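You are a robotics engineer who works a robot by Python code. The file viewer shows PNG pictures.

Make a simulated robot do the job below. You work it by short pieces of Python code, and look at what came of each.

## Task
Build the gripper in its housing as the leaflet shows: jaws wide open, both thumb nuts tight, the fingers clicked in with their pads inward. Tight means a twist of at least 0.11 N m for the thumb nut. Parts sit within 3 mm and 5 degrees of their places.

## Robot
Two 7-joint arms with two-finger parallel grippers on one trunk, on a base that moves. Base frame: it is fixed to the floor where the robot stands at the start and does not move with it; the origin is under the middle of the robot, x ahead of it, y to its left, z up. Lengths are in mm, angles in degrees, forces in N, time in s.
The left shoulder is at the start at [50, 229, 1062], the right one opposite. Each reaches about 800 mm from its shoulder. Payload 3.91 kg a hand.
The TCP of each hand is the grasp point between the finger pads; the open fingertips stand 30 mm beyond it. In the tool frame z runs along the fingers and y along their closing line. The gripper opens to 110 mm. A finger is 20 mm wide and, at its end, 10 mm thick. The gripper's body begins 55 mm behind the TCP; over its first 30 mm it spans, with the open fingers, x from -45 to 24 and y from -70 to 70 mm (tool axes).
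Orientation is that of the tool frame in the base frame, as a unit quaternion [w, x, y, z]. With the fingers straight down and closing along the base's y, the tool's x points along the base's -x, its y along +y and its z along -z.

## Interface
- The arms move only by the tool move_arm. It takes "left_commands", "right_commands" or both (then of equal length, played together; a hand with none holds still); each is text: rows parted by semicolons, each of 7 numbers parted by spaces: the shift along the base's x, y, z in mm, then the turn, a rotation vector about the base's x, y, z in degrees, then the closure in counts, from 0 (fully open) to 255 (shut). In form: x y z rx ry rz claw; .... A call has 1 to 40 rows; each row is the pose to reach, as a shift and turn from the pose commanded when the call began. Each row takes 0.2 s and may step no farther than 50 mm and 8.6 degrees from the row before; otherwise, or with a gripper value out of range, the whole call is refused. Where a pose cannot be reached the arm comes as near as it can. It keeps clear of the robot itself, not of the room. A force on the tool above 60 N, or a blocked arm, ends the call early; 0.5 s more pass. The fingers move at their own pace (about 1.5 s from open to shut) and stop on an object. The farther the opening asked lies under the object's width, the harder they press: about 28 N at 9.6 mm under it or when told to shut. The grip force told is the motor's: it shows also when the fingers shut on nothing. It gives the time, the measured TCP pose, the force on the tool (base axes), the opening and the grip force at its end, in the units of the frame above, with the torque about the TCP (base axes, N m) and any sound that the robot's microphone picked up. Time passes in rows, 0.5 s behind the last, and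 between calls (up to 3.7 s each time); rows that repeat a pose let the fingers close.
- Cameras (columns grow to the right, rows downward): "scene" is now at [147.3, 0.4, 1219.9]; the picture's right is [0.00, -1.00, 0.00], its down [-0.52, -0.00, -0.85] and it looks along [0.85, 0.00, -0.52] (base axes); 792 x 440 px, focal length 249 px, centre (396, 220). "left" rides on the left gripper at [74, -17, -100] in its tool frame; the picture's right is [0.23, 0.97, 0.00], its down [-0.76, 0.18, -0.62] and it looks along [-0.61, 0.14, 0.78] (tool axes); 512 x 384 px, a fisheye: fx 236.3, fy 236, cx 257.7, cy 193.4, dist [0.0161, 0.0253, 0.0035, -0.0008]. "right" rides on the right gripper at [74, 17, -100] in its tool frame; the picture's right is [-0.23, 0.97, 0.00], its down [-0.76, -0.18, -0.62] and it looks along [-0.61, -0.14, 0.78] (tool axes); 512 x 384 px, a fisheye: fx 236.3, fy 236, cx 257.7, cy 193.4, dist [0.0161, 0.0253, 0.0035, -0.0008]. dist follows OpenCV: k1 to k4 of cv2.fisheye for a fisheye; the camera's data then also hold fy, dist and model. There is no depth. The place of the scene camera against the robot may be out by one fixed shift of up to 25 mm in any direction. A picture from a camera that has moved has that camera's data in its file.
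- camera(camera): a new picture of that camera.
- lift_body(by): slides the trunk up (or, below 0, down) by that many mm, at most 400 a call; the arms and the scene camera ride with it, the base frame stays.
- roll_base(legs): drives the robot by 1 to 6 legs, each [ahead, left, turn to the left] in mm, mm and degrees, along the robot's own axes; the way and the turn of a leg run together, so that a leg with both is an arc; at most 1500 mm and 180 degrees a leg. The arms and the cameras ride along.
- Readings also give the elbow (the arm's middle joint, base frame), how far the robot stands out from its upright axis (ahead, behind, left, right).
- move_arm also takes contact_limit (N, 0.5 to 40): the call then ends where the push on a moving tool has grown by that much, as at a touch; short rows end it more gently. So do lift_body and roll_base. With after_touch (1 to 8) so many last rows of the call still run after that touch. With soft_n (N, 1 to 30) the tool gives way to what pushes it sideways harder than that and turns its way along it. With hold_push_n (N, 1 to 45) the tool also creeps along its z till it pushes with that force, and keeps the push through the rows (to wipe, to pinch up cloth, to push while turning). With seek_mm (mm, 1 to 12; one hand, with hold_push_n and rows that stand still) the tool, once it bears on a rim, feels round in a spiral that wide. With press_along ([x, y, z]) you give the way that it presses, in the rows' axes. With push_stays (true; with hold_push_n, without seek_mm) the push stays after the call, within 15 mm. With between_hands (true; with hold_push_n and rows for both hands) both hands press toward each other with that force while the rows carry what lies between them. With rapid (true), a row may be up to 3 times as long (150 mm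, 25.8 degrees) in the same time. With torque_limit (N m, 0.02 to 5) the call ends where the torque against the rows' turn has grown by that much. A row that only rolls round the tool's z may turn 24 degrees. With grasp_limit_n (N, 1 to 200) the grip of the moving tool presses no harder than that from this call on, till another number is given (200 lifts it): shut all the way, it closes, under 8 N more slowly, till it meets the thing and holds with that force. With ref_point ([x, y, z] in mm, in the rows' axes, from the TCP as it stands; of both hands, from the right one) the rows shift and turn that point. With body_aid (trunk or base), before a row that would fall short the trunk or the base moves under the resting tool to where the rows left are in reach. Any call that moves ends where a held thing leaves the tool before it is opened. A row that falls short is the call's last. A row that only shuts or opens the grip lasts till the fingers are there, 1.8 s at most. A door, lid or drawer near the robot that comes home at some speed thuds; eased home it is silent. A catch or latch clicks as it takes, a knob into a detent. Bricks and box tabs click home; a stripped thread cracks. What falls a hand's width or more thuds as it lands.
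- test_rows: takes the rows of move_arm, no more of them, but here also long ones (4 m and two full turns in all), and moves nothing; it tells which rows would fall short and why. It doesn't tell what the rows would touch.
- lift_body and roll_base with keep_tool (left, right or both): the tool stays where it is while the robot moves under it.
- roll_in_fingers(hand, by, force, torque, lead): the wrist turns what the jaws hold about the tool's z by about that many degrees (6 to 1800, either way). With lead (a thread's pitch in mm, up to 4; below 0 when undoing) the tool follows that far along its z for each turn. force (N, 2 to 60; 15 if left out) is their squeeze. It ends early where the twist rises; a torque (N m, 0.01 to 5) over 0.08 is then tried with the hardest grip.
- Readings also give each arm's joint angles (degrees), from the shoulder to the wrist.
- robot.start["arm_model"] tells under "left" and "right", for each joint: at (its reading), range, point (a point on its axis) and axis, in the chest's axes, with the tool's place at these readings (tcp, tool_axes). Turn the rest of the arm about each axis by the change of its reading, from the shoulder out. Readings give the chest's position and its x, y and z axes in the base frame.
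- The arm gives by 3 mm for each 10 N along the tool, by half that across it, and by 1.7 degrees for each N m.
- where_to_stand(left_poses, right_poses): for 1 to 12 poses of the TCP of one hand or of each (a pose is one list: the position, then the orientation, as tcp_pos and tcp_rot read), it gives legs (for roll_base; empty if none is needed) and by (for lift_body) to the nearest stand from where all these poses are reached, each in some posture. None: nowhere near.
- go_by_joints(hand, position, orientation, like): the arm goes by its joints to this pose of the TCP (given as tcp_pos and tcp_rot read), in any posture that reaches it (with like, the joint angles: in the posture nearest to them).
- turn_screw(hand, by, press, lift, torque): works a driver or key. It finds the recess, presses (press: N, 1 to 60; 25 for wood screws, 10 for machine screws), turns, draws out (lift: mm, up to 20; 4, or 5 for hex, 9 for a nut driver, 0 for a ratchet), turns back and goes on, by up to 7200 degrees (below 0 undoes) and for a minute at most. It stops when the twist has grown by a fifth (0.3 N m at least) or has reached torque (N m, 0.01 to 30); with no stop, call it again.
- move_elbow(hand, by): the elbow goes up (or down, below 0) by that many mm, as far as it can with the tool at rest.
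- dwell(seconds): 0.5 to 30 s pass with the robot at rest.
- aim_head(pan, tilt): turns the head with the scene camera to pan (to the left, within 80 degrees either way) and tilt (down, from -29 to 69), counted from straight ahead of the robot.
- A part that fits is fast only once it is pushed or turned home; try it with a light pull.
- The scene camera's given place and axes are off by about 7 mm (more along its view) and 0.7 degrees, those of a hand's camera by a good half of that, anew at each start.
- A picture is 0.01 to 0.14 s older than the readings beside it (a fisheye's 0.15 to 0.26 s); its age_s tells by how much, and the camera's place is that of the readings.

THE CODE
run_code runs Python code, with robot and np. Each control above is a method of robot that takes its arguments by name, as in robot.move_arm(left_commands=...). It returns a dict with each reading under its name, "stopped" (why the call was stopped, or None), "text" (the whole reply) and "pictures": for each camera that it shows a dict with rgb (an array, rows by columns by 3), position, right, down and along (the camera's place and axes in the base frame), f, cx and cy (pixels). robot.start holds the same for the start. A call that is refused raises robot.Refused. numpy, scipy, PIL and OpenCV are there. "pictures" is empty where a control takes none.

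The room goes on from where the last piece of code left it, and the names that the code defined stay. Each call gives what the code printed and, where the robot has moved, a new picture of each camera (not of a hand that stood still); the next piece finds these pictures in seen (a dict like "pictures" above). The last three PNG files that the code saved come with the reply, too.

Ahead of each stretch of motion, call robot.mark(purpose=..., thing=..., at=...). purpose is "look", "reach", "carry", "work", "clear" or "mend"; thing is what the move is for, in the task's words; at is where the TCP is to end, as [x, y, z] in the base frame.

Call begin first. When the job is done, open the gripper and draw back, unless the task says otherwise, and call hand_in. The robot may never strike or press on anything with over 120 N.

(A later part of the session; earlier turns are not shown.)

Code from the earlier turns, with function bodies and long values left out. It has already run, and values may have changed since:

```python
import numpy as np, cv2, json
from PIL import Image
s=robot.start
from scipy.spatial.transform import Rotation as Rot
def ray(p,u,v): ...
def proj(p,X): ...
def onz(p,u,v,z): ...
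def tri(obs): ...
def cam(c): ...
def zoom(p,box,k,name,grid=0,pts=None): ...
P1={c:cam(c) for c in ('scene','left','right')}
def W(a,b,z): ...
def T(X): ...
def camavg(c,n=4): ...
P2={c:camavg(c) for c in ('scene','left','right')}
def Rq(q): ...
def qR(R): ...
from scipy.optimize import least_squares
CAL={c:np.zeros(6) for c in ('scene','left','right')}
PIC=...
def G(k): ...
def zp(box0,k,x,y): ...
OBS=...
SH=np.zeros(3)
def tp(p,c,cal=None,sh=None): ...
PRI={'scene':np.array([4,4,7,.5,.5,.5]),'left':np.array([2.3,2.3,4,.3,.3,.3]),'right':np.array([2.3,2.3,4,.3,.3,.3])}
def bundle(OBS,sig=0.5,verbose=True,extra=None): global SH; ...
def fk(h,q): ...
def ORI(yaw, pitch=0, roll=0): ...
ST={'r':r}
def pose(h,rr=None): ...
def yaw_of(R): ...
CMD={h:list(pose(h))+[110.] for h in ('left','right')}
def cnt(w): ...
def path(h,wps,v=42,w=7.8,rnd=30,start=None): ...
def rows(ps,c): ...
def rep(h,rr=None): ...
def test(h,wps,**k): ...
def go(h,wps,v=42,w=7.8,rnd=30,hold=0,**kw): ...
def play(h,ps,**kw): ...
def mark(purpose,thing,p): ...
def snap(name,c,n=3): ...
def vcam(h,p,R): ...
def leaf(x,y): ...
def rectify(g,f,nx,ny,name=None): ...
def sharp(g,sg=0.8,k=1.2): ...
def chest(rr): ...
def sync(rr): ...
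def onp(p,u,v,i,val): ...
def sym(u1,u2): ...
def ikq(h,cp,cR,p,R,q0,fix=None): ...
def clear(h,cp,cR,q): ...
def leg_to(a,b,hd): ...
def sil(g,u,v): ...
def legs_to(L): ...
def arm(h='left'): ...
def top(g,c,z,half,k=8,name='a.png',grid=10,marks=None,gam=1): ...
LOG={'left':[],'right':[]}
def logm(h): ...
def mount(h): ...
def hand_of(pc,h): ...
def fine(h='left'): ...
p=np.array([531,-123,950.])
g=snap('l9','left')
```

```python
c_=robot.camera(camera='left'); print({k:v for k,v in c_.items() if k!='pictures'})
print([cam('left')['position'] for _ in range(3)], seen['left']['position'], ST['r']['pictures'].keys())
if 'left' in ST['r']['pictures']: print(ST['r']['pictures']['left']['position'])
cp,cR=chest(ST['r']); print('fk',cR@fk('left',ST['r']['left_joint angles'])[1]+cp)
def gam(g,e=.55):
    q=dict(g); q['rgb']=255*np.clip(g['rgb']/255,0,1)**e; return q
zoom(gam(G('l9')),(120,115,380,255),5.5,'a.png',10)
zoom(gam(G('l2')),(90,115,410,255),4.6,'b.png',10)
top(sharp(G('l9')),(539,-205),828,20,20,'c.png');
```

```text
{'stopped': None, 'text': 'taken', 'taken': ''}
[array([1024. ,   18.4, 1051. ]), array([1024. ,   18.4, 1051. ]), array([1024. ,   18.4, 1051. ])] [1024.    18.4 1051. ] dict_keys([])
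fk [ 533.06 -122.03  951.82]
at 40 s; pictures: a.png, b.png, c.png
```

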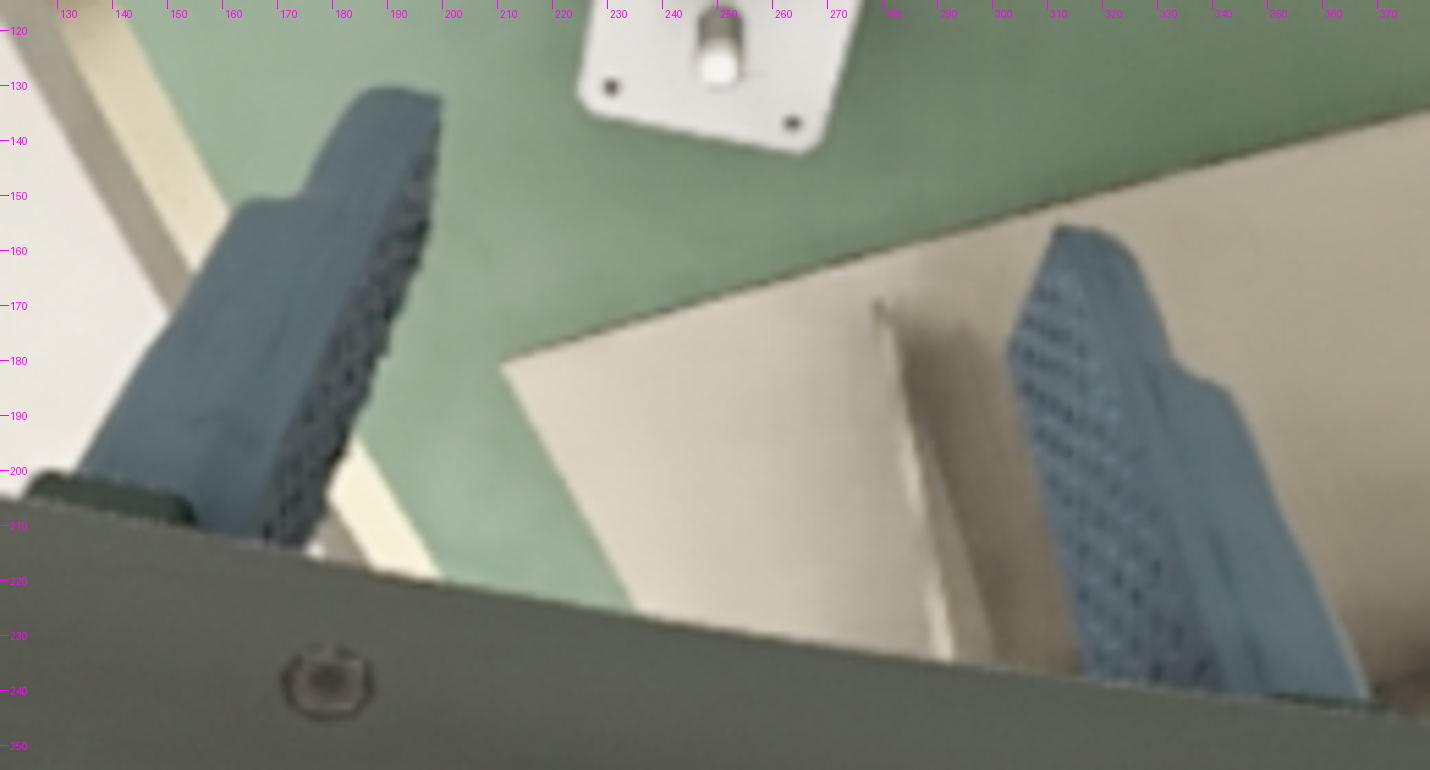

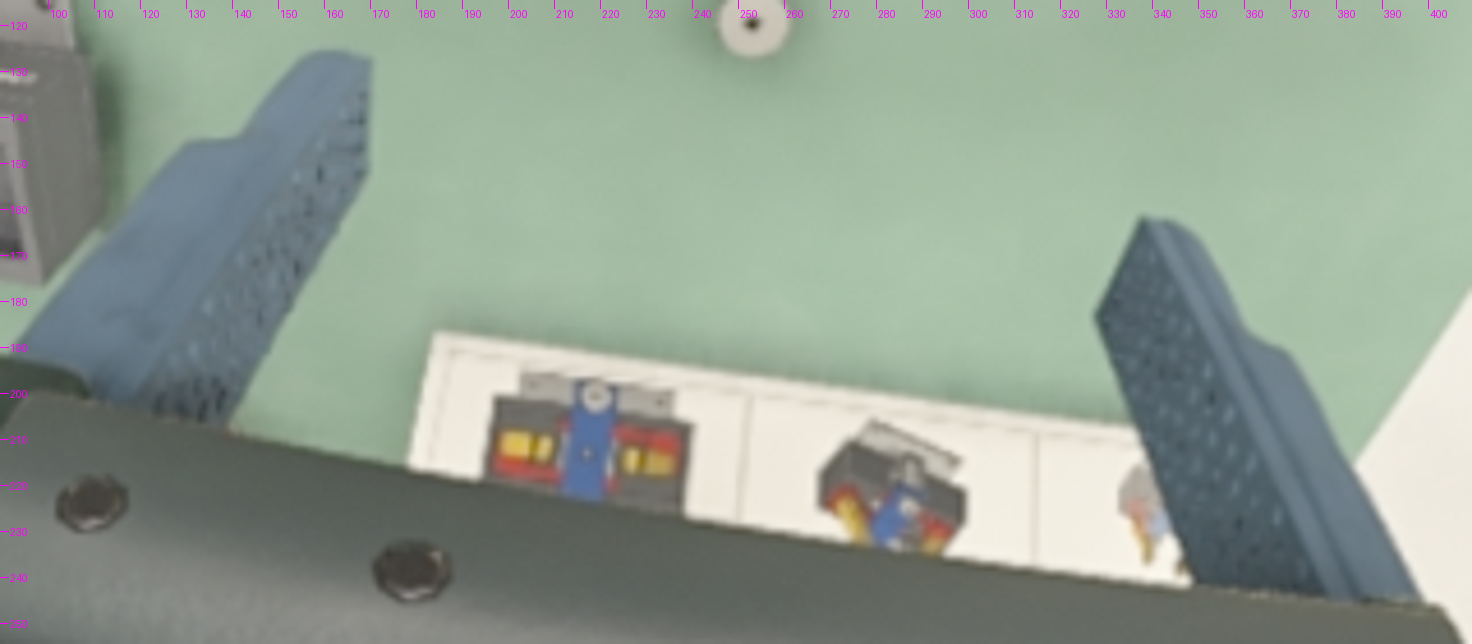

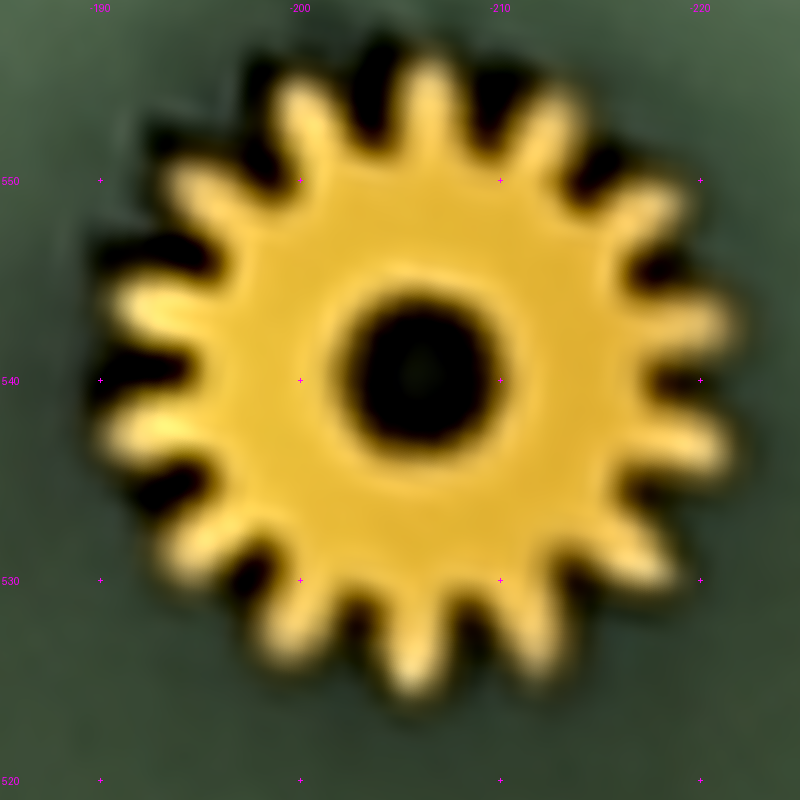

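```python
def tcam(h,cal=None,g=None):
    """camera in the tool frame"""
    sg=1 if h=='left' else -1
    al=np.array([-.6075,.1405*sg,.7818]); al/=np.linalg.norm(al); ri=np.array([.2253*sg,.9743,0]); ri-=al*(ri@al); ri/=np.linalg.norm(ri)
    M=np.stack([ri,np.cross(al,ri),al],1); cal=CAL[h] if cal is None else cal
    q=dict(g or P2[h]); q['position']=np.array([74,-17*sg,-100.])+M@cal[:3]
    M=M@Rot.from_rotvec(np.radians(cal[3:])).as_matrix(); q['right'],q['down'],q['along']=M.T
    return q
FING=[([10,-35.5,30],zp((120,115),5.5,441,97)),([10,35.5,30],zp((120,115),5.5,1057,224)),([-10,35.5,30],zp((120,115),5.5,1006,352)),
      ([10,-55,30],zp((90,115),4.6,372,58)),([-10,-55,30],zp((90,115),4.6,369,172)),([10,55,30],zp((90,115),4.6,1143,215)),([-10,55,30],zp((90,115),4.6,1094,318))]
for cal in (np.zeros(6),CAL['left']):
    for X,uv in FING: print(X,proj(tcam('left',cal),X)-uv, onz(tcam('left',cal),*uv,30))
    print()
print(mount('left')[1].as_matrix().T*100)
```

```text
[10, -35.5, 30] [4.42 2.58] [ 11.21 -38.39  30.  ]
[10, 35.5, 30] [3.19 2.32] [11.09 32.86 30.  ]
[-10, 35.5, 30] [2.24 3.51] [-7.58 32.99 30.  ]
[10, -55, 30] [3.08 2.49] [ 11.36 -57.07  30.  ]
[-10, -55, 30] [2.61 5.28] [ -6.31 -56.9   30.  ]
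[10, 55, 30] [3.26 2.77] [11.4  51.85 30.  ]
[-10, 55, 30] [2.52 3.59] [-7.5  51.89 30.  ]

[10, -35.5, 30] [0.63 0.89] [ 10.53 -35.96  30.  ]
[10, 35.5, 30] [-2.45 -0.2 ] [10.27 37.15 30.  ]
[-10, 35.5, 30] [-2.91  0.73] [-8.93 37.31 30.  ]
[10, -55, 30] [0.02 1.05] [ 10.72 -55.05  30.  ]
[-10, -55, 30] [-0.25  3.32] [ -7.38 -54.88  30.  ]
[10, 55, 30] [-2.5   0.12] [10.55 56.71 30.  ]
[-10, 55, 30] [-2.77  0.73] [-8.9  56.78 30.  ]

[[ 22.8   97.37  -0.03]
 [-76.19  17.82 -62.27]
 [-60.62  14.22  78.25]]
at 40 s; pictures: none, as the robot has not moved
```

```python
def blob(g,uv,r=3,dark=True,ch=None):
    im=g['rgb'].mean(2) if ch is None else g['rgb'][...,ch]
    u,v=uv
    for _ in range(6):
        us,vs=np.meshgrid(np.linspace(-r,r,8*int(r)+1),np.linspace(-r,r,8*int(r)+1))
        a=cv2.remap(im.astype(np.float32),(us+u).astype(np.float32),(vs+v).astype(np.float32),cv2.INTER_CUBIC)
        m=np.hypot(us,vs)<=r
        if not dark: a=-a
        lo=a[m].min(); hi=np.percentile(a[m],75); w=np.clip((lo+.7*(hi-lo))-a,0,None)*m
        u+=(w*us).sum()/w.sum(); v+=(w*vs).sum()/w.sum()
    return (float(u),float(v))
h8=[(553,-117),(538.2,-144.5),(511.2,-129.3),(525.7,-102.2)]; h9=[(555.3,-115.5),(540.6,-142.4),(513.7,-127.8),(528.4,-100.8)]
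for i in range(4):
    OBS['mh%d'%i]={'l8':blob(G('l8'),proj(G('l8'),[*h8[i],856]),2.2),'l9':blob(G('l9'),proj(G('l9'),[*h9[i],856]),3)}
OBS['pin']={'l7':blob(G('l7'),(150.5,41),3),'l8':blob(G('l8'),(305.5,71),4),'l9':blob(G('l9'),(333.5,83.5),6)}
OBS['nut1'].update({'l4':blob(G('l4'),(331.5,90.5),2.5),'l6':blob(G('l6'),(340.5,99),2.5),'l7':blob(G('l7'),(343,137),2.5),'s4':blob(G('s4'),(310,389.5),2)})
OBS['nut2'].update({'l4':blob(G('l4'),(421,10.5),2.5),'l6':blob(G('l6'),(430,22.5),2.5),'l7':blob(G('l7'),(436,83),2.5),'s4':blob(G('s4'),(433.3,401.3),2),'r4':blob(G('r4'),(456.5,63),2)})
def extra(pts,cal):
    g=tcam('left',cal['left']); return np.concatenate([(proj(g,np.array(X)*[.95,1,1])-uv)/.3 for i,(X,uv) in enumerate(FING) if i!=4])
PT=bundle(OBS,.7,True,extra)
mh=np.array([PT['mh%d'%i] for i in range(4)]); print(mh.mean(0),np.linalg.norm(mh-np.roll(mh,1,0),axis=1))
for X,uv in FING: print(X,onz(tcam('left'),*uv,30))
```

```text
scene [ 0.08 -1.28 11.39  0.2  -0.03 -0.51] +- [2.47 3.79 3.82 0.16 0.14 0.11]
left [1.52 2.57 0.67 0.23 0.23 0.06] +- [0.23 0.35 0.35 0.13 0.07 0.07]
right [-1.74 -0.66  6.34  0.08 -0.11 -0.13] +- [2.02 1.61 2.61 0.23 0.25 0.22]
shift [17.71  1.19 -5.35] cost 37.551414958328415
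corner [  0.23  -4.62 813.76] {'s1': 0.4, 'l1': 0.6, 'r1': 0.9, 'l2': 1.7}
white [ -0.04  98.16 713.45] {'s1': 0.3, 'l1': 0.3, 'r1': 0.4}
nut1 [ 113.99 -369.98  830.7 ] {'s1': 0.2, 'l1': 1.3, 's2': 0.6, 'l2': 0.9, 'l4': 0.7, 'l6': 0.9, 'l7': 1.3, 's4': 0.3}
nut2 [  95.54 -631.66  831.05] {'s1': 0.2, 's2': 0.2, 'l2': 0.6, 'l4': 2.1, 'l6': 0.8, 'l7': 1.4, 's4': 0.4, 'r4': 0.5}
leafBL [267.41 -57.04 819.81] {'s1': 0.3, 'r1': 0.5, 's2': 0.2}
leafBR [ 285.   -476.84  820.97] {'s1': 0.1, 's2': 0.2, 'l1': 0.4, 'l2': 0.3}
leafTR [ 435.9  -469.36 1081.49] {'s1': 0.0, 's2': 0.0}
plFR [ 142.55 -765.6   821.97] {'s2': 0.0, 'l2': 0.1, 'r2': 0.1}
plFL [ 141.17 -641.15  824.02] {'s2': 0.2, 'l2': 0.3, 's1': 0.1}
hFR [ 166.77 -783.27  893.74] {'s2': 0.2, 'l2': 0.1, 'r2': 0.2}
hBR [ 240.26 -784.52  894.21] {'s2': 0.6, 'l2': 0.4, 'r2': 0.4}
hBL [ 234.81 -622.08  898.59] {'s2': 0.1, 'l2': 0.1}
studF [ 155.84 -703.9   916.48] {'s2': 0.3, 'l2': 0.3}
studB [ 249.98 -702.12  917.88] {'s2': 0.2, 'l2': 0.2, 's1': 0.2}
covC [ 352.78 -822.08  824.29] {'s2': 0.3, 'l2': 0.2, 's1': 0.5}
covL [ 345.65 -772.17  827.82] {'s2': 0.0, 'l2': 0.0}
covR [ 353.76 -868.07  826.42] {'s2': 0.0, 'l2': 0.0}
sock1 [ 361.55 -598.4   836.27] {'s2': 0.2, 'r2': 0.2}
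sock2 [ 530.21 -628.82  836.5 ] {'s2': 0.5, 'r2': 0.4}
woodFL [ 531.9  -897.49  818.12] {'s2': 0.2, 'l2': 0.3, 's1': 0.2}
mh0 [ 551.17 -113.05  843.24] {'l8': 1.2, 'l9': 0.6}
mh1 [ 532.41 -141.05  831.63] {'l8': 0.9, 'l9': 0.5}
mh2 [ 507.81 -126.07  843.64] {'l8': 0.9, 'l9': 0.5}
mh3 [524.25 -98.52 846.71] {'l8': 1.1, 'l9': 0.6}
pin [ 539.26 -204.82  827.29] {'l7': 0.3, 'l8': 1.6, 'l9': 0.7}
[ 528.91 -119.67  841.31] [30.79 35.64 31.2  32.22]
[10, -35.5, 30] [  9.41 -36.02  30.  ]
[10, 35.5, 30] [ 9.31 35.71 30.  ]
[-10, 35.5, 30] [-9.44 35.83 30.  ]
[10, -55, 30] [  9.55 -54.79  30.  ]
[-10, -55, 30] [ -8.16 -54.56  30.  ]
[10, 55, 30] [ 9.62 54.86 30.  ]
[-10, 55, 30] [-9.36 54.88 30.  ]
at 40 s; pictures: none, as the robot has not moved
```

```python
tc=tcam('left')
for x,y in [(400,86),(372,88),(345,112),(320,155),(300,196),(245,200),(228,220),(170,315),(80,465),(1100,229),(1135,272),(1172,358),(1225,385),(1300,545)]:
    print((x,y),onp(tc,*zp((120,115),5.5,x,y),0,8),onp(tc,*zp((120,115),5.5,x,y),0,4))
zoom(gam(sharp(G('s7')),.6),(240,275,340,405),9,'a.png',10)
zoom(gam(sharp(G('s4')),.6),(415,295,515,390),11,'b.png',10)
zoom(gam(sharp(G('r4')),.6),(395,70,485,150),12,'c.png',10)
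```

```text
(400, 86) [  8.   -41.56  34.  ] [  4.   -43.22  42.45]
(372, 88) [  8.   -44.43  32.26] [  4.   -46.27  40.6 ]
(345, 112) [  8.   -45.66  25.21] [  4.   -47.58  33.11]
(320, 155) [  8.   -45.44  14.74] [  4.   -47.34  21.99]
(300, 196) [  8.   -44.94   6.05] [  4.   -46.81  12.75]
(245, 200) [  8.   -49.76   3.64] [  4.   -51.94  10.19]
(228, 220) [  8.   -50.1   -0.35] [  4.   -52.29   5.94]
(170, 315) [  8.   -49.8  -16.27] [  4.   -51.98 -10.97]
(80, 465) [  8.   -49.74 -35.7 ] [  4.   -51.92 -31.61]
(1100, 229) [ 8.   42.79 34.19] [ 4.   46.4  42.65]
(1135, 272) [ 8.   45.11 25.08] [ 4.   48.87 32.96]
(1172, 358) [ 8.   44.91  7.59] [ 4.   48.65 14.38]
(1225, 385) [ 8.   50.44  4.53] [ 4.   54.53 11.14]
(1300, 545) [  8.    50.72 -20.  ] [  4.    54.83 -14.93]
at 40 s; pictures: a.png, b.png, c.png
```

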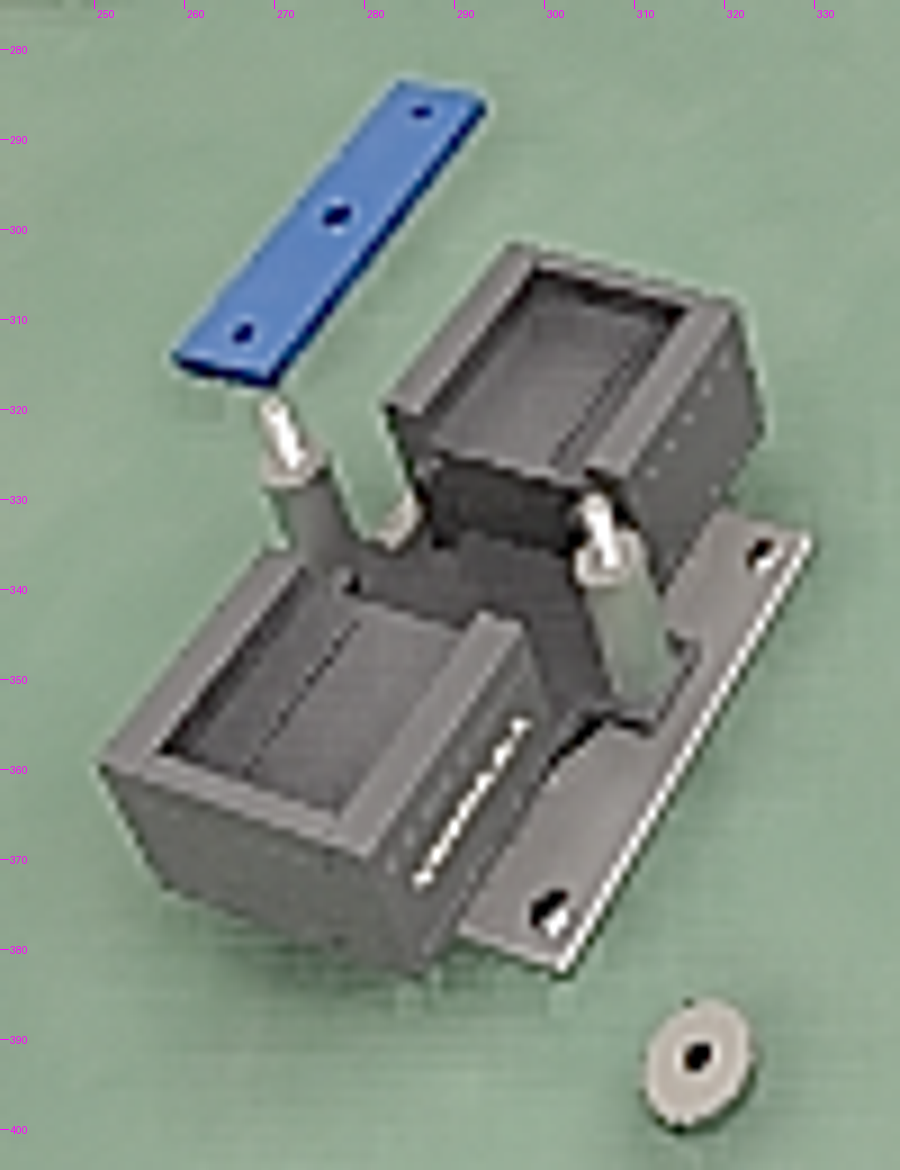

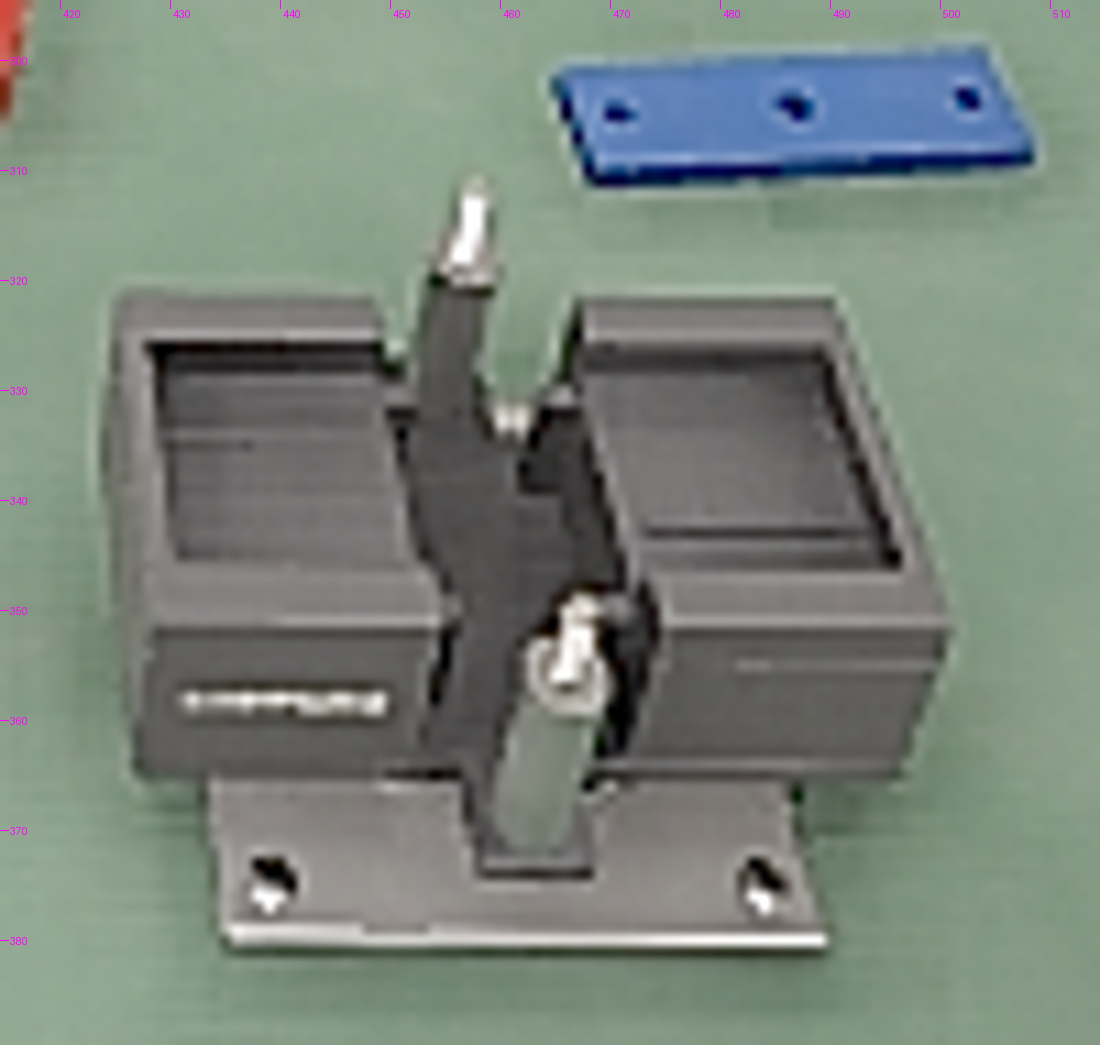

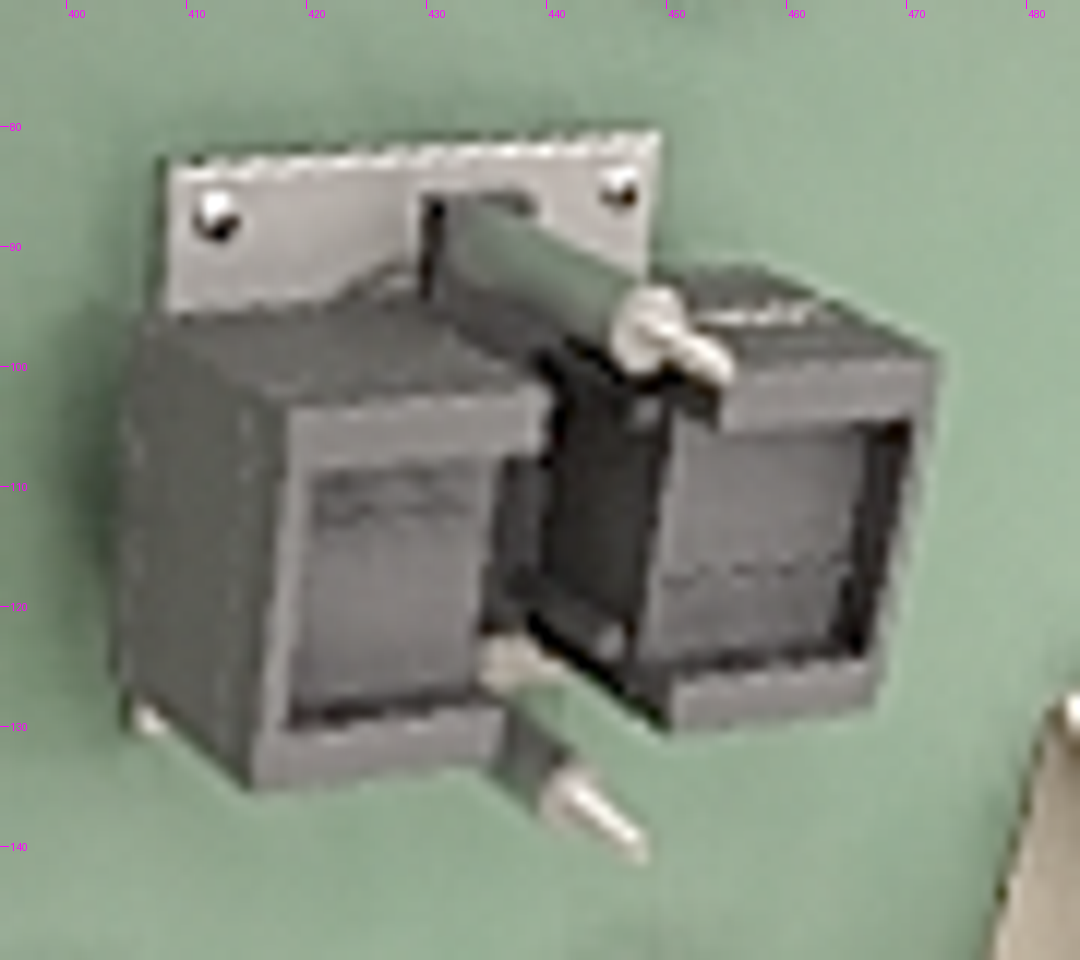

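```python
HP={'l9':pose('left'),'l2':pose('left',dict(left_tcp_pos=[686.1,-479.9,1095.8],left_tcp_rot=[0,-.282,.959,0])),'l1':pose('left',s),'r1':pose('right',s),
    'r2':pose('right',dict(right_tcp_pos=[1083.5,-1079.1,1013.4],right_tcp_rot=[.001,-.281,.96,.001]))}
def fromrep(p,yaw,za): return np.array(p), Rot.from_rotvec(np.radians([za[1],-za[0],0]))*ORI(yaw)
HP['l8']=fromrep([545.92,-128.88,1083.1],147.77,[-.04,.16]); HP['l7']=fromrep([344.92,-308.42,1201.7],125.88,[.25,-.07])
HP['l6']=fromrep([280.03,-295.39,1201.4],115.4,[.07,-.25]); HP['l4']=fromrep([256.76,-300.86,1202.2],115.04,[.23,-.26])
def hcam(h,pc,p,R,cal=None):
    q=tcam(h,cal,pc); q['position']=p+R.apply(q['position'])
    for k in ('right','down','along'): q[k]=R.apply(q[k])
    return q
def G(k,cal=None,sh=None):
    pc,c=PIC[k]
    return hcam(c,pc,*HP[k],cal) if k in HP else tp(pc,c,cal,sh)
def snap(name,c,n=3):
    PIC[name]=(camavg(c,n),c)
    if c!='scene': HP[name]=pose(c)
    return G(name)
def bundle(OBS,sig=0.5,verbose=True,extra=None):
    global SH
    names=list(OBS); cs=['scene','left','right']
    X0=[tri([(G(k),*uv) for k,uv in OBS[n].items()])[0] for n in names]
    ks={k for n in names for k in OBS[n]}
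    idx={k:[i for i,n in enumerate(names) if k in OBS[n]] for k in ks}; uvs={k:np.array([OBS[names[i]][k] for i in idx[k]]) for k in ks}
    def f(x):
        cal={c:x[6*i:6*i+6] for i,c in enumerate(cs)}; X=x[21:].reshape(-1,3)
        out=[cal[c]/PRI[c] for c in cs]+[x[18:21]/14]
        for k in ks: out.append(((proj(G(k,cal[PIC[k][1]],x[18:21]),X[idx[k]])-uvs[k])/sig).ravel())
        if extra: out.append(extra(dict(zip(names,X)),cal))
        return np.concatenate(out)
    so=least_squares(f,np.concatenate([CAL[c] for c in cs]+[SH]+X0),loss='soft_l1',f_scale=2)
    sd=np.sqrt(np.diag(np.linalg.inv(so.jac.T@so.jac)))
    for i,c in enumerate(cs):
        CAL[c]=so.x[6*i:6*i+6]; print(c,CAL[c],'+-',sd[6*i:6*i+6])
    SH=so.x[18:21]; print('shift',SH,'cost',so.cost)
    pts=dict(zip(names,so.x[21:].reshape(-1,3)))
    if verbose:
        for n in names: print(n,pts[n],{k:round(float(np.linalg.norm(proj(G(k),pts[n])-uv)),1) for k,uv in OBS[n].items()})
    return pts
S7=lambda x,y:zp((240,275),9,x,y); S4=lambda x,y:zp((415,295),11,x,y); R4=lambda x,y:zp((395,70),12,x,y)
OBS['covC'].update(s7=S7(337,215),s4=S4(792,105)); OBS['covL'].update(s7=S7(243,333),s4=S4(618,112)); OBS['covR'].update(s7=S7(421,111),s4=S4(967,98))
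OBS['nut2'].update(s7=S7(698,1056))
OBS['hFR'].update(s7=S7(738,303),s4=S4(952,628),r4=R4(286,410)); OBS['hBR'].update(s7=S7(514,243),s4=S4(835,300),r4=R4(248,792))
OBS['hBL'].update(s7=S7(98,766),s4=S4(118,297),r4=R4(872,702)); OBS['hFL']=dict(s7=S7(368,858),s4=S4(122,627),r4=R4(941,354))
OBS['studF'].update(s7=S7(594,496),s4=S4(582,600),r4=R4(724,374)); OBS['studB'].update(s7=S7(271,400),s4=S4(476,185),r4=R4(644,853))
OBS['plFL'].update(s7=S7(564,968),s4=S4(226,936),r4=R4(657,136)); OBS['plFR'].update(s7=S7(811,536),s4=S4(827,941),r4=R4(168,172))
PT=bundle(OBS,.6,True,extra)
for k in ('l8','l9'):
    for z in (848,852,856):
        mh=np.array([onz(G(k),*OBS['mh%d'%i][k],z) for i in range(4)]); e=mh[3]-mh[0]+mh[2]-mh[1]
        print(k,mh.mean(0),np.linalg.norm(mh-np.roll(mh,1,0),axis=1),np.degrees(np.arctan2(e[1],e[0])))
```

```text
scene [ 0.56 -1.17 11.46  0.29 -0.02 -0.51] +- [1.23 3.77 2.5  0.1  0.09 0.06]
left [1.13 2.26 0.65 0.11 0.35 0.08] +- [0.21 0.3  0.35 0.11 0.06 0.07]
right [ 0.01 -1.48  4.83 -0.01  0.   -0.17] +- [1.71 1.47 1.88 0.16 0.2  0.18]
shift [17.12  3.14 -6.49] cost 51.070293093504034
corner [ -0.41  -2.42 813.65] {'s1': 0.6, 'l1': 0.8, 'r1': 0.4, 'l2': 1.5}
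white [ -0.24  99.89 712.58] {'s1': 0.1, 'l1': 0.2, 'r1': 0.2}
nut1 [ 113.74 -368.84  830.41] {'s1': 0.2, 'l1': 1.8, 's2': 0.6, 'l2': 0.5, 'l4': 1.3, 'l6': 1.2, 'l7': 1.1, 's4': 0.4}
nut2 [  94.84 -629.67  831.72] {'s1': 0.1, 's2': 0.1, 'l2': 0.5, 'l4': 3.2, 'l6': 1.2, 'l7': 0.8, 's4': 0.2, 'r4': 0.1, 's7': 0.3}
leafBL [267.21 -55.55 819.28] {'s1': 0.2, 'r1': 0.3, 's2': 0.1}
leafBR [ 284.57 -475.27  820.89] {'s1': 0.1, 's2': 0.0, 'l1': 0.8, 'l2': 0.4}
leafTR [ 435.08 -468.02 1081.43] {'s1': 0.1, 's2': 0.1}
plFR [ 141.51 -763.26  822.34] {'s2': 0.2, 'l2': 0.2, 'r2': 0.1, 's7': 0.3, 's4': 0.2, 'r4': 0.2}
plFL [ 140.6  -639.88  823.45] {'s2': 0.3, 'l2': 0.3, 's1': 0.3, 's7': 0.1, 's4': 0.2, 'r4': 0.4}
hFR [ 165.24 -781.06  894.01] {'s2': 0.4, 'l2': 0.3, 'r2': 0.1, 's7': 0.1, 's4': 0.3, 'r4': 0.5}
hBR [ 239.04 -781.67  894.63] {'s2': 0.9, 'l2': 0.2, 'r2': 0.5, 's7': 0.5, 's4': 0.2, 'r4': 0.2}
hBL [ 237.36 -621.63  895.28] {'s2': 0.4, 'l2': 0.7, 's7': 0.8, 's4': 0.2, 'r4': 0.3}
studF [ 154.67 -701.8   917.47] {'s2': 0.6, 'l2': 0.1, 's7': 0.4, 's4': 0.3, 'r4': 0.2}
studB [ 249.63 -700.88  918.19] {'s2': 0.5, 'l2': 0.1, 's1': 0.2, 's7': 0.5, 's4': 0.1, 'r4': 0.2}
covC [ 351.84 -820.03  824.79] {'s2': 0.2, 'l2': 0.1, 's1': 0.4, 's7': 0.1, 's4': 0.1}
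covL [ 346.19 -770.88  827.22] {'s2': 0.1, 'l2': 0.2, 's7': 0.2, 's4': 0.2}
covR [ 354.11 -867.21  825.72] {'s2': 0.1, 'l2': 0.1, 's7': 0.1, 's4': 0.1}
sock1 [ 359.04 -596.76  838.33] {'s2': 0.0, 'r2': 0.0}
sock2 [ 526.9  -627.05  839.19] {'s2': 0.2, 'r2': 0.2}
woodFL [ 530.89 -895.41  818.72] {'s2': 0.1, 'l2': 0.3, 's1': 0.3}
mh0 [ 553.84 -113.35  852.88] {'l8': 0.4, 'l9': 0.3}
mh1 [ 540.15 -140.45  856.21] {'l8': 0.2, 'l9': 0.1}
mh2 [ 513.1  -125.87  855.18] {'l8': 0.5, 'l9': 0.3}
mh3 [526.28 -98.29 851.09] {'l8': 0.5, 'l9': 0.3}
pin [ 539.2  -203.79  826.26] {'l7': 0.4, 'l8': 0.0, 'l9': 0.2}
hFL [ 163.9  -620.37  893.16] {'s7': 0.8, 's4': 1.9, 'r4': 0.3}
l8 [ 532.02 -118.42  848.  ] [31.3  31.46 31.29 31.18] 150.97014003450735
l8 [ 533.01 -118.85  852.  ] [30.93 31.08 30.91 30.81] 150.9701400345073
l8 [ 534.   -119.28  856.  ] [30.56 30.71 30.54 30.44] 150.97014003450747
l9 [ 531.19 -119.11  848.  ] [31.36 31.41 31.47 31.54] 151.61376518600716
l9 [ 532.62 -119.62  852.  ] [30.75 30.8  30.85 30.92] 151.61376518600719
l9 [ 534.04 -120.12  856.  ] [30.13 30.18 30.23 30.3 ] 151.6137651860072
at 40 s; pictures: none, as the robot has not moved
```

```python
TL=np.array([416,-49,1084.]); TRR=np.array([436,-468,1084.]); EDGE=np.array([TL+(TRR-TL)*t for t in np.linspace(0,1,85)])
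print('leaflet top from behind',[onz(G('l8'),u,v,1081) for u,v in ((410,244),(460,232),(510,218))])
cp,cR=chest(ST['r'])
for z in (910,868):
  for j1 in (40,60,70,80,90,100,110):
    q,e=ikq('left',cp,cR,np.array([532.5,-119.5,z]),ORI(151.4),np.array([j1,110,-130,60,-70,50,-10.]),(0,j1))
    print(z,q,round(e,1),clear('left',cp,cR,q))
test('left',[([531.2,-119.3,867.5],ORI(151.4),62)])
```

```text
leaflet top from behind [array([ 446.78, -228.24, 1081.  ]), array([ 437.9 , -282.16, 1081.  ]), array([ 426.63, -352.57, 1081.  ])]
910 [  40.    103.5  -113.48   61.9   -26.     41.89  -30.41] 0.0 (np.float64(90.83292849065562), array([ 319.12, -134.99, 1311.29]))
910 [  60.    106.28 -122.91   61.9   -41.06   45.21  -23.16] 0.0 (np.float64(87.47277753956065), array([ 308.67, -111.38, 1300.64]))
910 [  70.    108.35 -126.3    61.9   -49.63   47.86  -19.55] 0.0 (np.float64(84.76517306835481), array([ 301.77,  -98.19, 1291.65]))
910 [  80.    110.92 -128.52   61.9   -58.93   51.41  -16.21] 0.0 (np.float64(80.89465477951387), array([ 293.47,  -84.54, 1279.06]))
910 [  90.    114.02 -129.39   61.9   -68.85   55.96  -13.44] 0.0 (np.float64(75.5090916405098), array([ 283.74,  -71.45, 1261.96]))
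910 [ 100.    117.57 -128.83   61.9   -79.28   61.52  -11.59] 0.0 (np.float64(68.1426544431159), array([ 272.85,  -60.63, 1239.79]))
910 [ 110.    121.41 -126.9    61.9   -90.08   67.92  -10.93] 0.0 (np.float64(58.65014570624994), array([ 261.51,  -54.18, 1212.79]))
868 [  40.     95.42 -122.31   55.42  -12.32   39.42  -38.12] 0.0 (np.float64(65.11233495392382), array([ 330.38, -157.7 , 1277.32]))
868 [  60.     97.26 -136.66   55.43  -21.18   40.27  -33.73] 0.0 (np.float64(63.651316696266775), array([ 325.78, -145.29, 1274.83]))
868 [  70.     98.91 -142.35   55.43  -27.72   41.2   -30.61] 0.0 (np.float64(62.28110448506533), array([ 321.99, -136.19, 1272.06]))
868 [  80.    101.38 -146.33   55.43  -36.46   42.85  -26.67] 0.0 (np.float64(59.873120888407456), array([ 316.35, -124.1 , 1266.98]))
868 [  90.    105.46 -147.     56.01  -49.36   45.77  -21.25] 1.0 (np.float64(55.486918389255905), array([ 306.61, -106.38, 1257.87]))
868 [ 100.    109.55 -146.81   55.43  -61.37   50.37  -17.67] 0.0 (np.float64(49.31509116445007), array([ 296.25,  -91.78, 1241.95]))
868 [ 110.    114.98 -143.21   55.43  -75.96   56.72  -14.59] 0.0 (np.float64(39.53354986499219), array([ 281.83,  -76.99, 1218.55]))
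4 every row is in reach
at 40 s; pictures: scene
```

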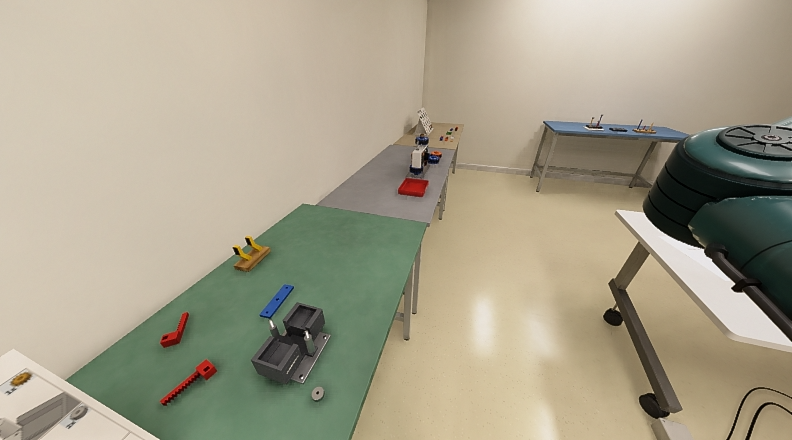

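```python
zoom(G('l8'),(280,140,512,300),5,'a.png',20,proj(G('l8'),EDGE[::3]))
zoom(G('l7'),(80,0,360,200),4,'b.png',20,proj(G('l7'),EDGE[::3]))
mark('reach','motor',[532.5,-119.5,868])
rr=robot.move_elbow(hand='left',by=75); ST['r']=rr; rep('left'); arm()
```

```text
left t 41.4 pos [ 532.25 -123.52  951.2 ] yaw 151.10 z-axis [-0.3   0.18] w 71.0 grip 0.1 F [-0.01  0.72  0.6 ] M [-0.01  0.03  0.02] q [48.9, 111.2, -109.1, 66.7, -43.3, 48.6, -21.0] stop: None
   > stops so far: 1
forearm-leaflet, elbow (np.float64(116.24849729535927), array([ 299.36, -105.43, 1330.18])) chest [-197.56 -276.1  1273.  ]
at 41 s; pictures: scene, a.png, b.png
```

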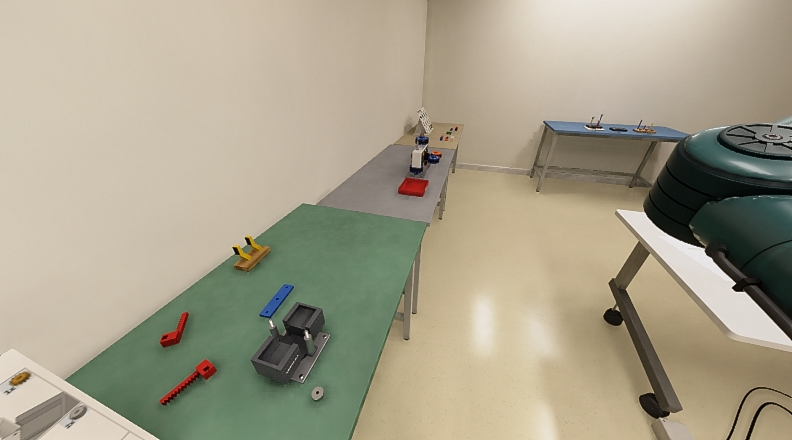

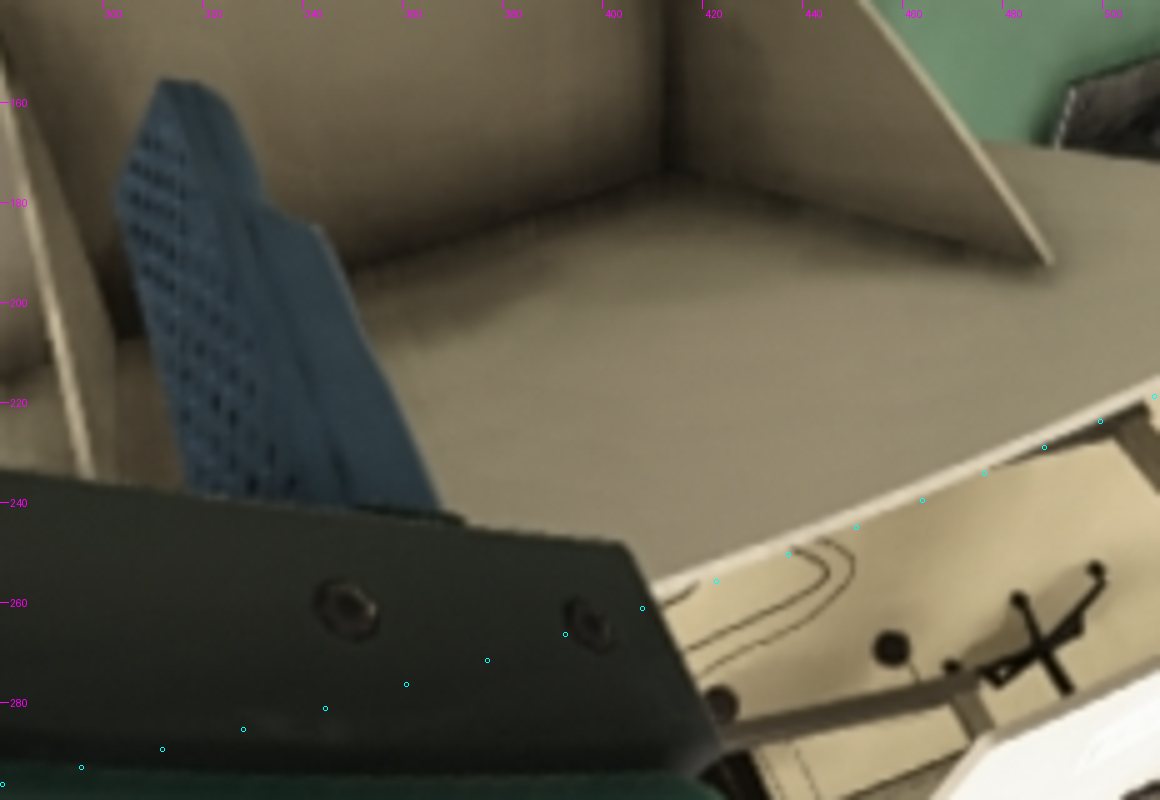

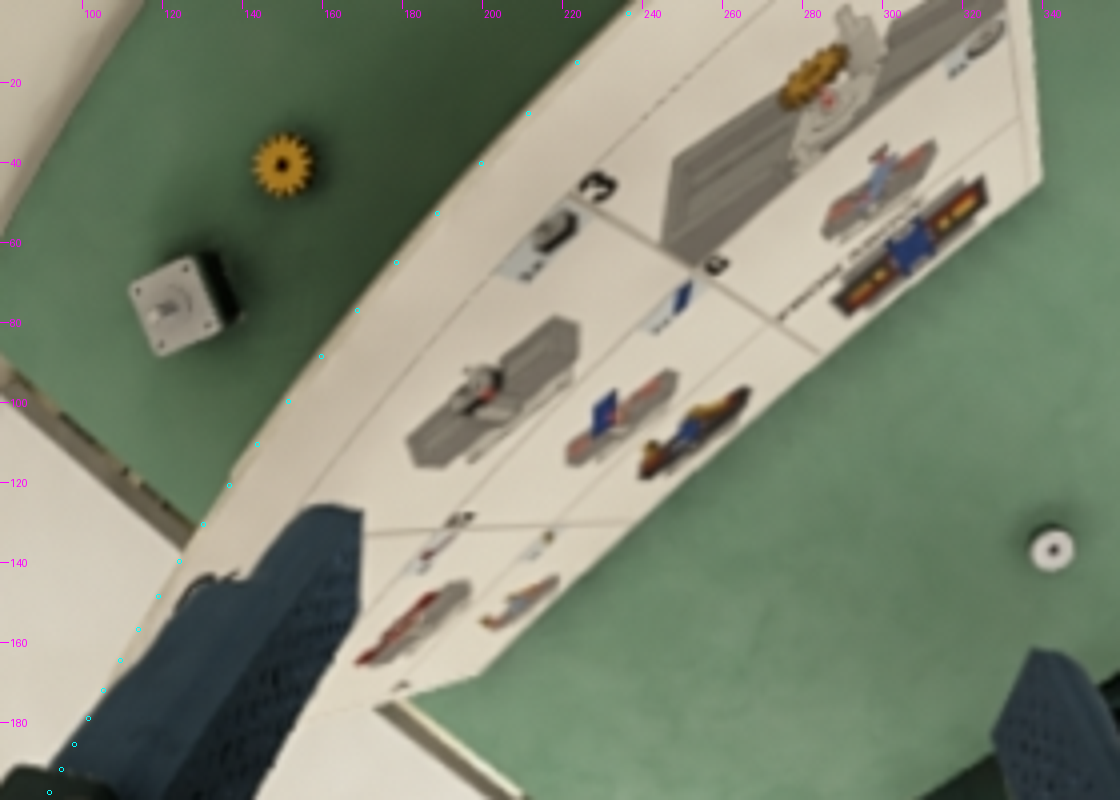

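```python
def resync(h='left'): CMD[h][0]=pose(h)[0]
resync()
go('left',[([532.5,-119.5,868.5],ORI(151.4),62)],v=22); arm()
g=snap('l10','left')
def sq(c,ha,hb,yaw,z): return np.array([np.append(np.array(c[:2])+Rot.from_euler('z',yaw,degrees=True).apply([sa*ha,sb*hb,0])[:2],z) for sa,sb in ((1,1),(1,-1),(-1,-1),(-1,1),(1,1))])
top(g,(532,-120),851.5,45,10,marks=[sq(pose('left')[0],21,21,151.4,851.5)]+list(sq(pose('left')[0],15.5,15.5,151.4,851.5)));
```

```text
left t 42.9 pos [ 532.38 -119.44  865.2 ] yaw 151.10 z-axis [0.06 0.1 ] w 63.0 grip 0.1 F [-0.22 -0.34  0.  ] M [0.   0.02 0.01] q [58.7, 97.1, -135.8, 55.5, -20.6, 40.1, -34.3] stop: None
   > left joints allow a turn about the tool's z of: [140.0, -210.0]
   > stops so far: 1
forearm-leaflet, elbow (np.float64(61.890425166189374), array([ 325.39, -146.72, 1273.41])) chest [-197.59 -275.96 1273.  ]
at 43 s; pictures: scene, left, a.png
```

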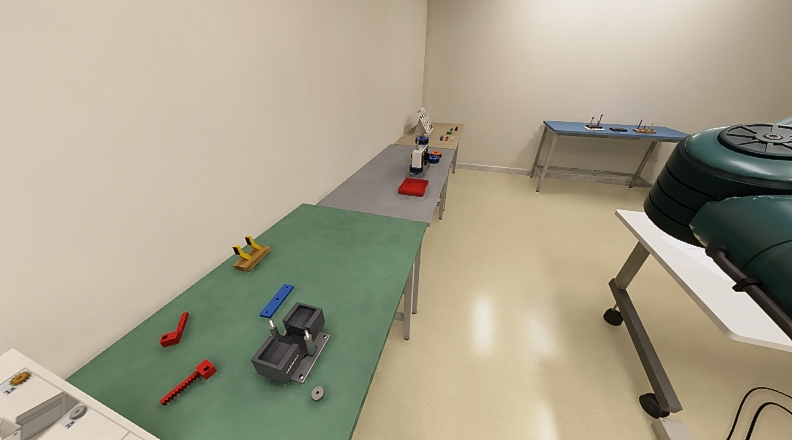

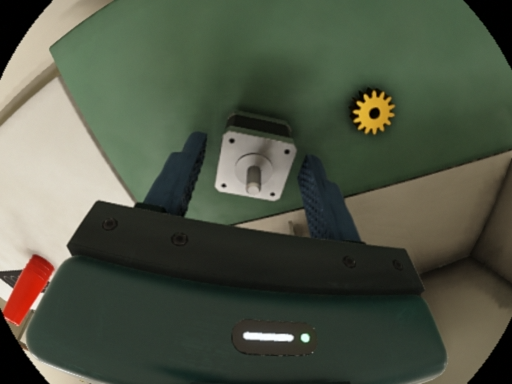

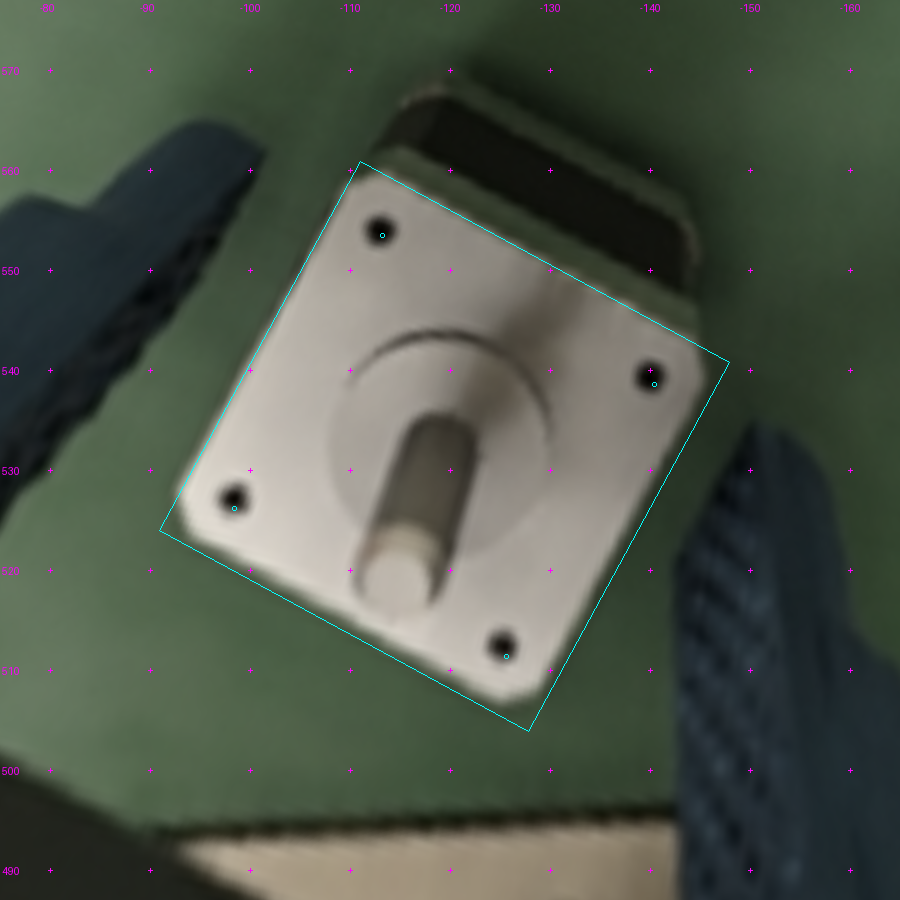

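```python
def grip(h,w,n=1,**kw): return play(h,[(CMD[h][0],CMD[h][1],w)]*n,**kw)
grip('left',0)
g=snap('l11','left')
```

```text
left t 44.2 pos [ 532.22 -119.69  865.2 ] yaw 151.21 z-axis [0. 0.] w 41.8 grip 27.9 F [-0.29  1.02 -0.8 ] M [-0.01  0.02  0.02] q [58.5, 97.1, -135.6, 55.5, -20.7, 40.0, -34.0] stop: None
   > left joints allow a turn about the tool's z of: [140.0, -210.0]
   > stops so far: 1
at 44 s; pictures: scene, left
```

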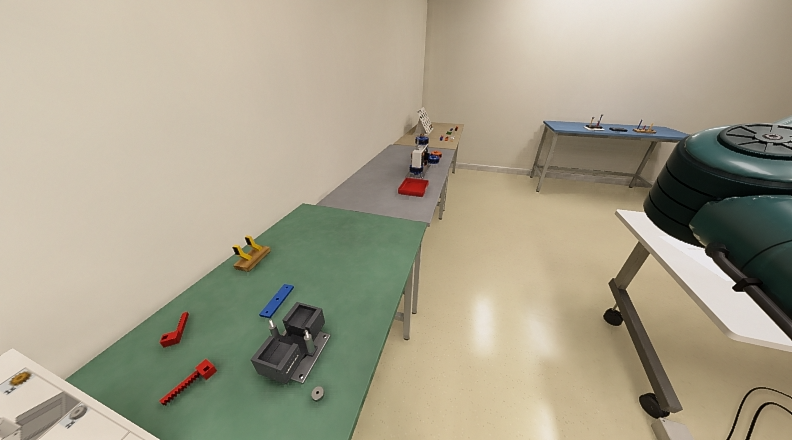

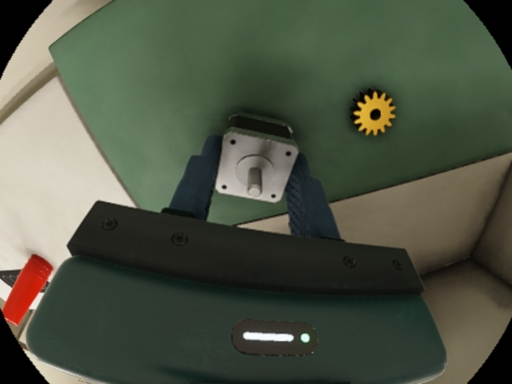

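```python
for k in ('l10','l11'):
    g=G(k)
    for i,q in enumerate([(554,-113),(539.4,-140),(512.5,-125.3),(527.2,-98.4)]): OBS['mh%d'%i][k]=blob(g,proj(g,[*q,851.5]),4)
    OBS['pin'][k]=blob(g,(374.5,113.5),8)
MH=[OBS['mh%d'%i].pop('l11') for i in range(4)]
for z in (13,14,15,16):
    m=np.array([onz(tcam('left'),*uv,z) for uv in MH]); print(z,m.mean(0),np.linalg.norm(m-np.roll(m,1,0),axis=1))
print(m)
resync(); CMD['left'][1]=ORI(151.2)
p=np.array([201.7,-701.3,1010.])
wp=[([532.5,-119.7,1185],None,None),([290,-540,1175],ORI(105),None),([201.7,-701.3,1075],ORI(90.5),None),(p,None,None)]
test('left',wp,rnd=45)
mark('carry','motor',[201.7,-701.3,895])
go('left',wp,rnd=45); arm()
g=snap('l12','left'); snap('s12','scene')
top(g,(202,-701),894.5,(75,100),7,gam=.6);
```

```text
13 [ 0.06  0.12 13.  ] [30.85 30.89 30.79 30.86]
14 [-0.57  0.25 14.  ] [31.12 31.16 31.06 31.14]
15 [-1.21  0.39 15.  ] [31.39 31.43 31.33 31.41]
16 [-1.84  0.53 16.  ] [31.66 31.71 31.6  31.68]
[[ 14.08 -15.29  16.  ]
 [ 13.88  16.42  16.  ]
 [-17.72  16.33  16.  ]
 [-17.59 -15.35  16.  ]]
28 every row is in reach
left t 45.9 pos [ 531.54 -119.26 1093.2 ] yaw 151.33 z-axis [-0.2   0.12] w 0.0 grip 16.3 F [-0.43 -0.67  0.8 ] M [ 0.02 -0.02  0.  ] q [34.0, 126.3, -88.4, 72.4, -41.1, 61.9, -21.2] stop: stopped in row 7 (left hand): the held thing left the tool; the commanded pose is now the measured one
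   > left joints allow a turn about the tool's z of: [160.0, -240.0]
   > heard: thud
   > stops so far: 1
   > stopped in row 7 (left hand): the held thing left the tool; the commanded pose is now the measured one
forearm-leaflet, elbow (np.float64(228.05791942470546), array([ 260.33,  -97.82, 1411.83])) chest [-198.76 -275.92 1272.5 ]
at 46 s; pictures: scene, left, a.png
```

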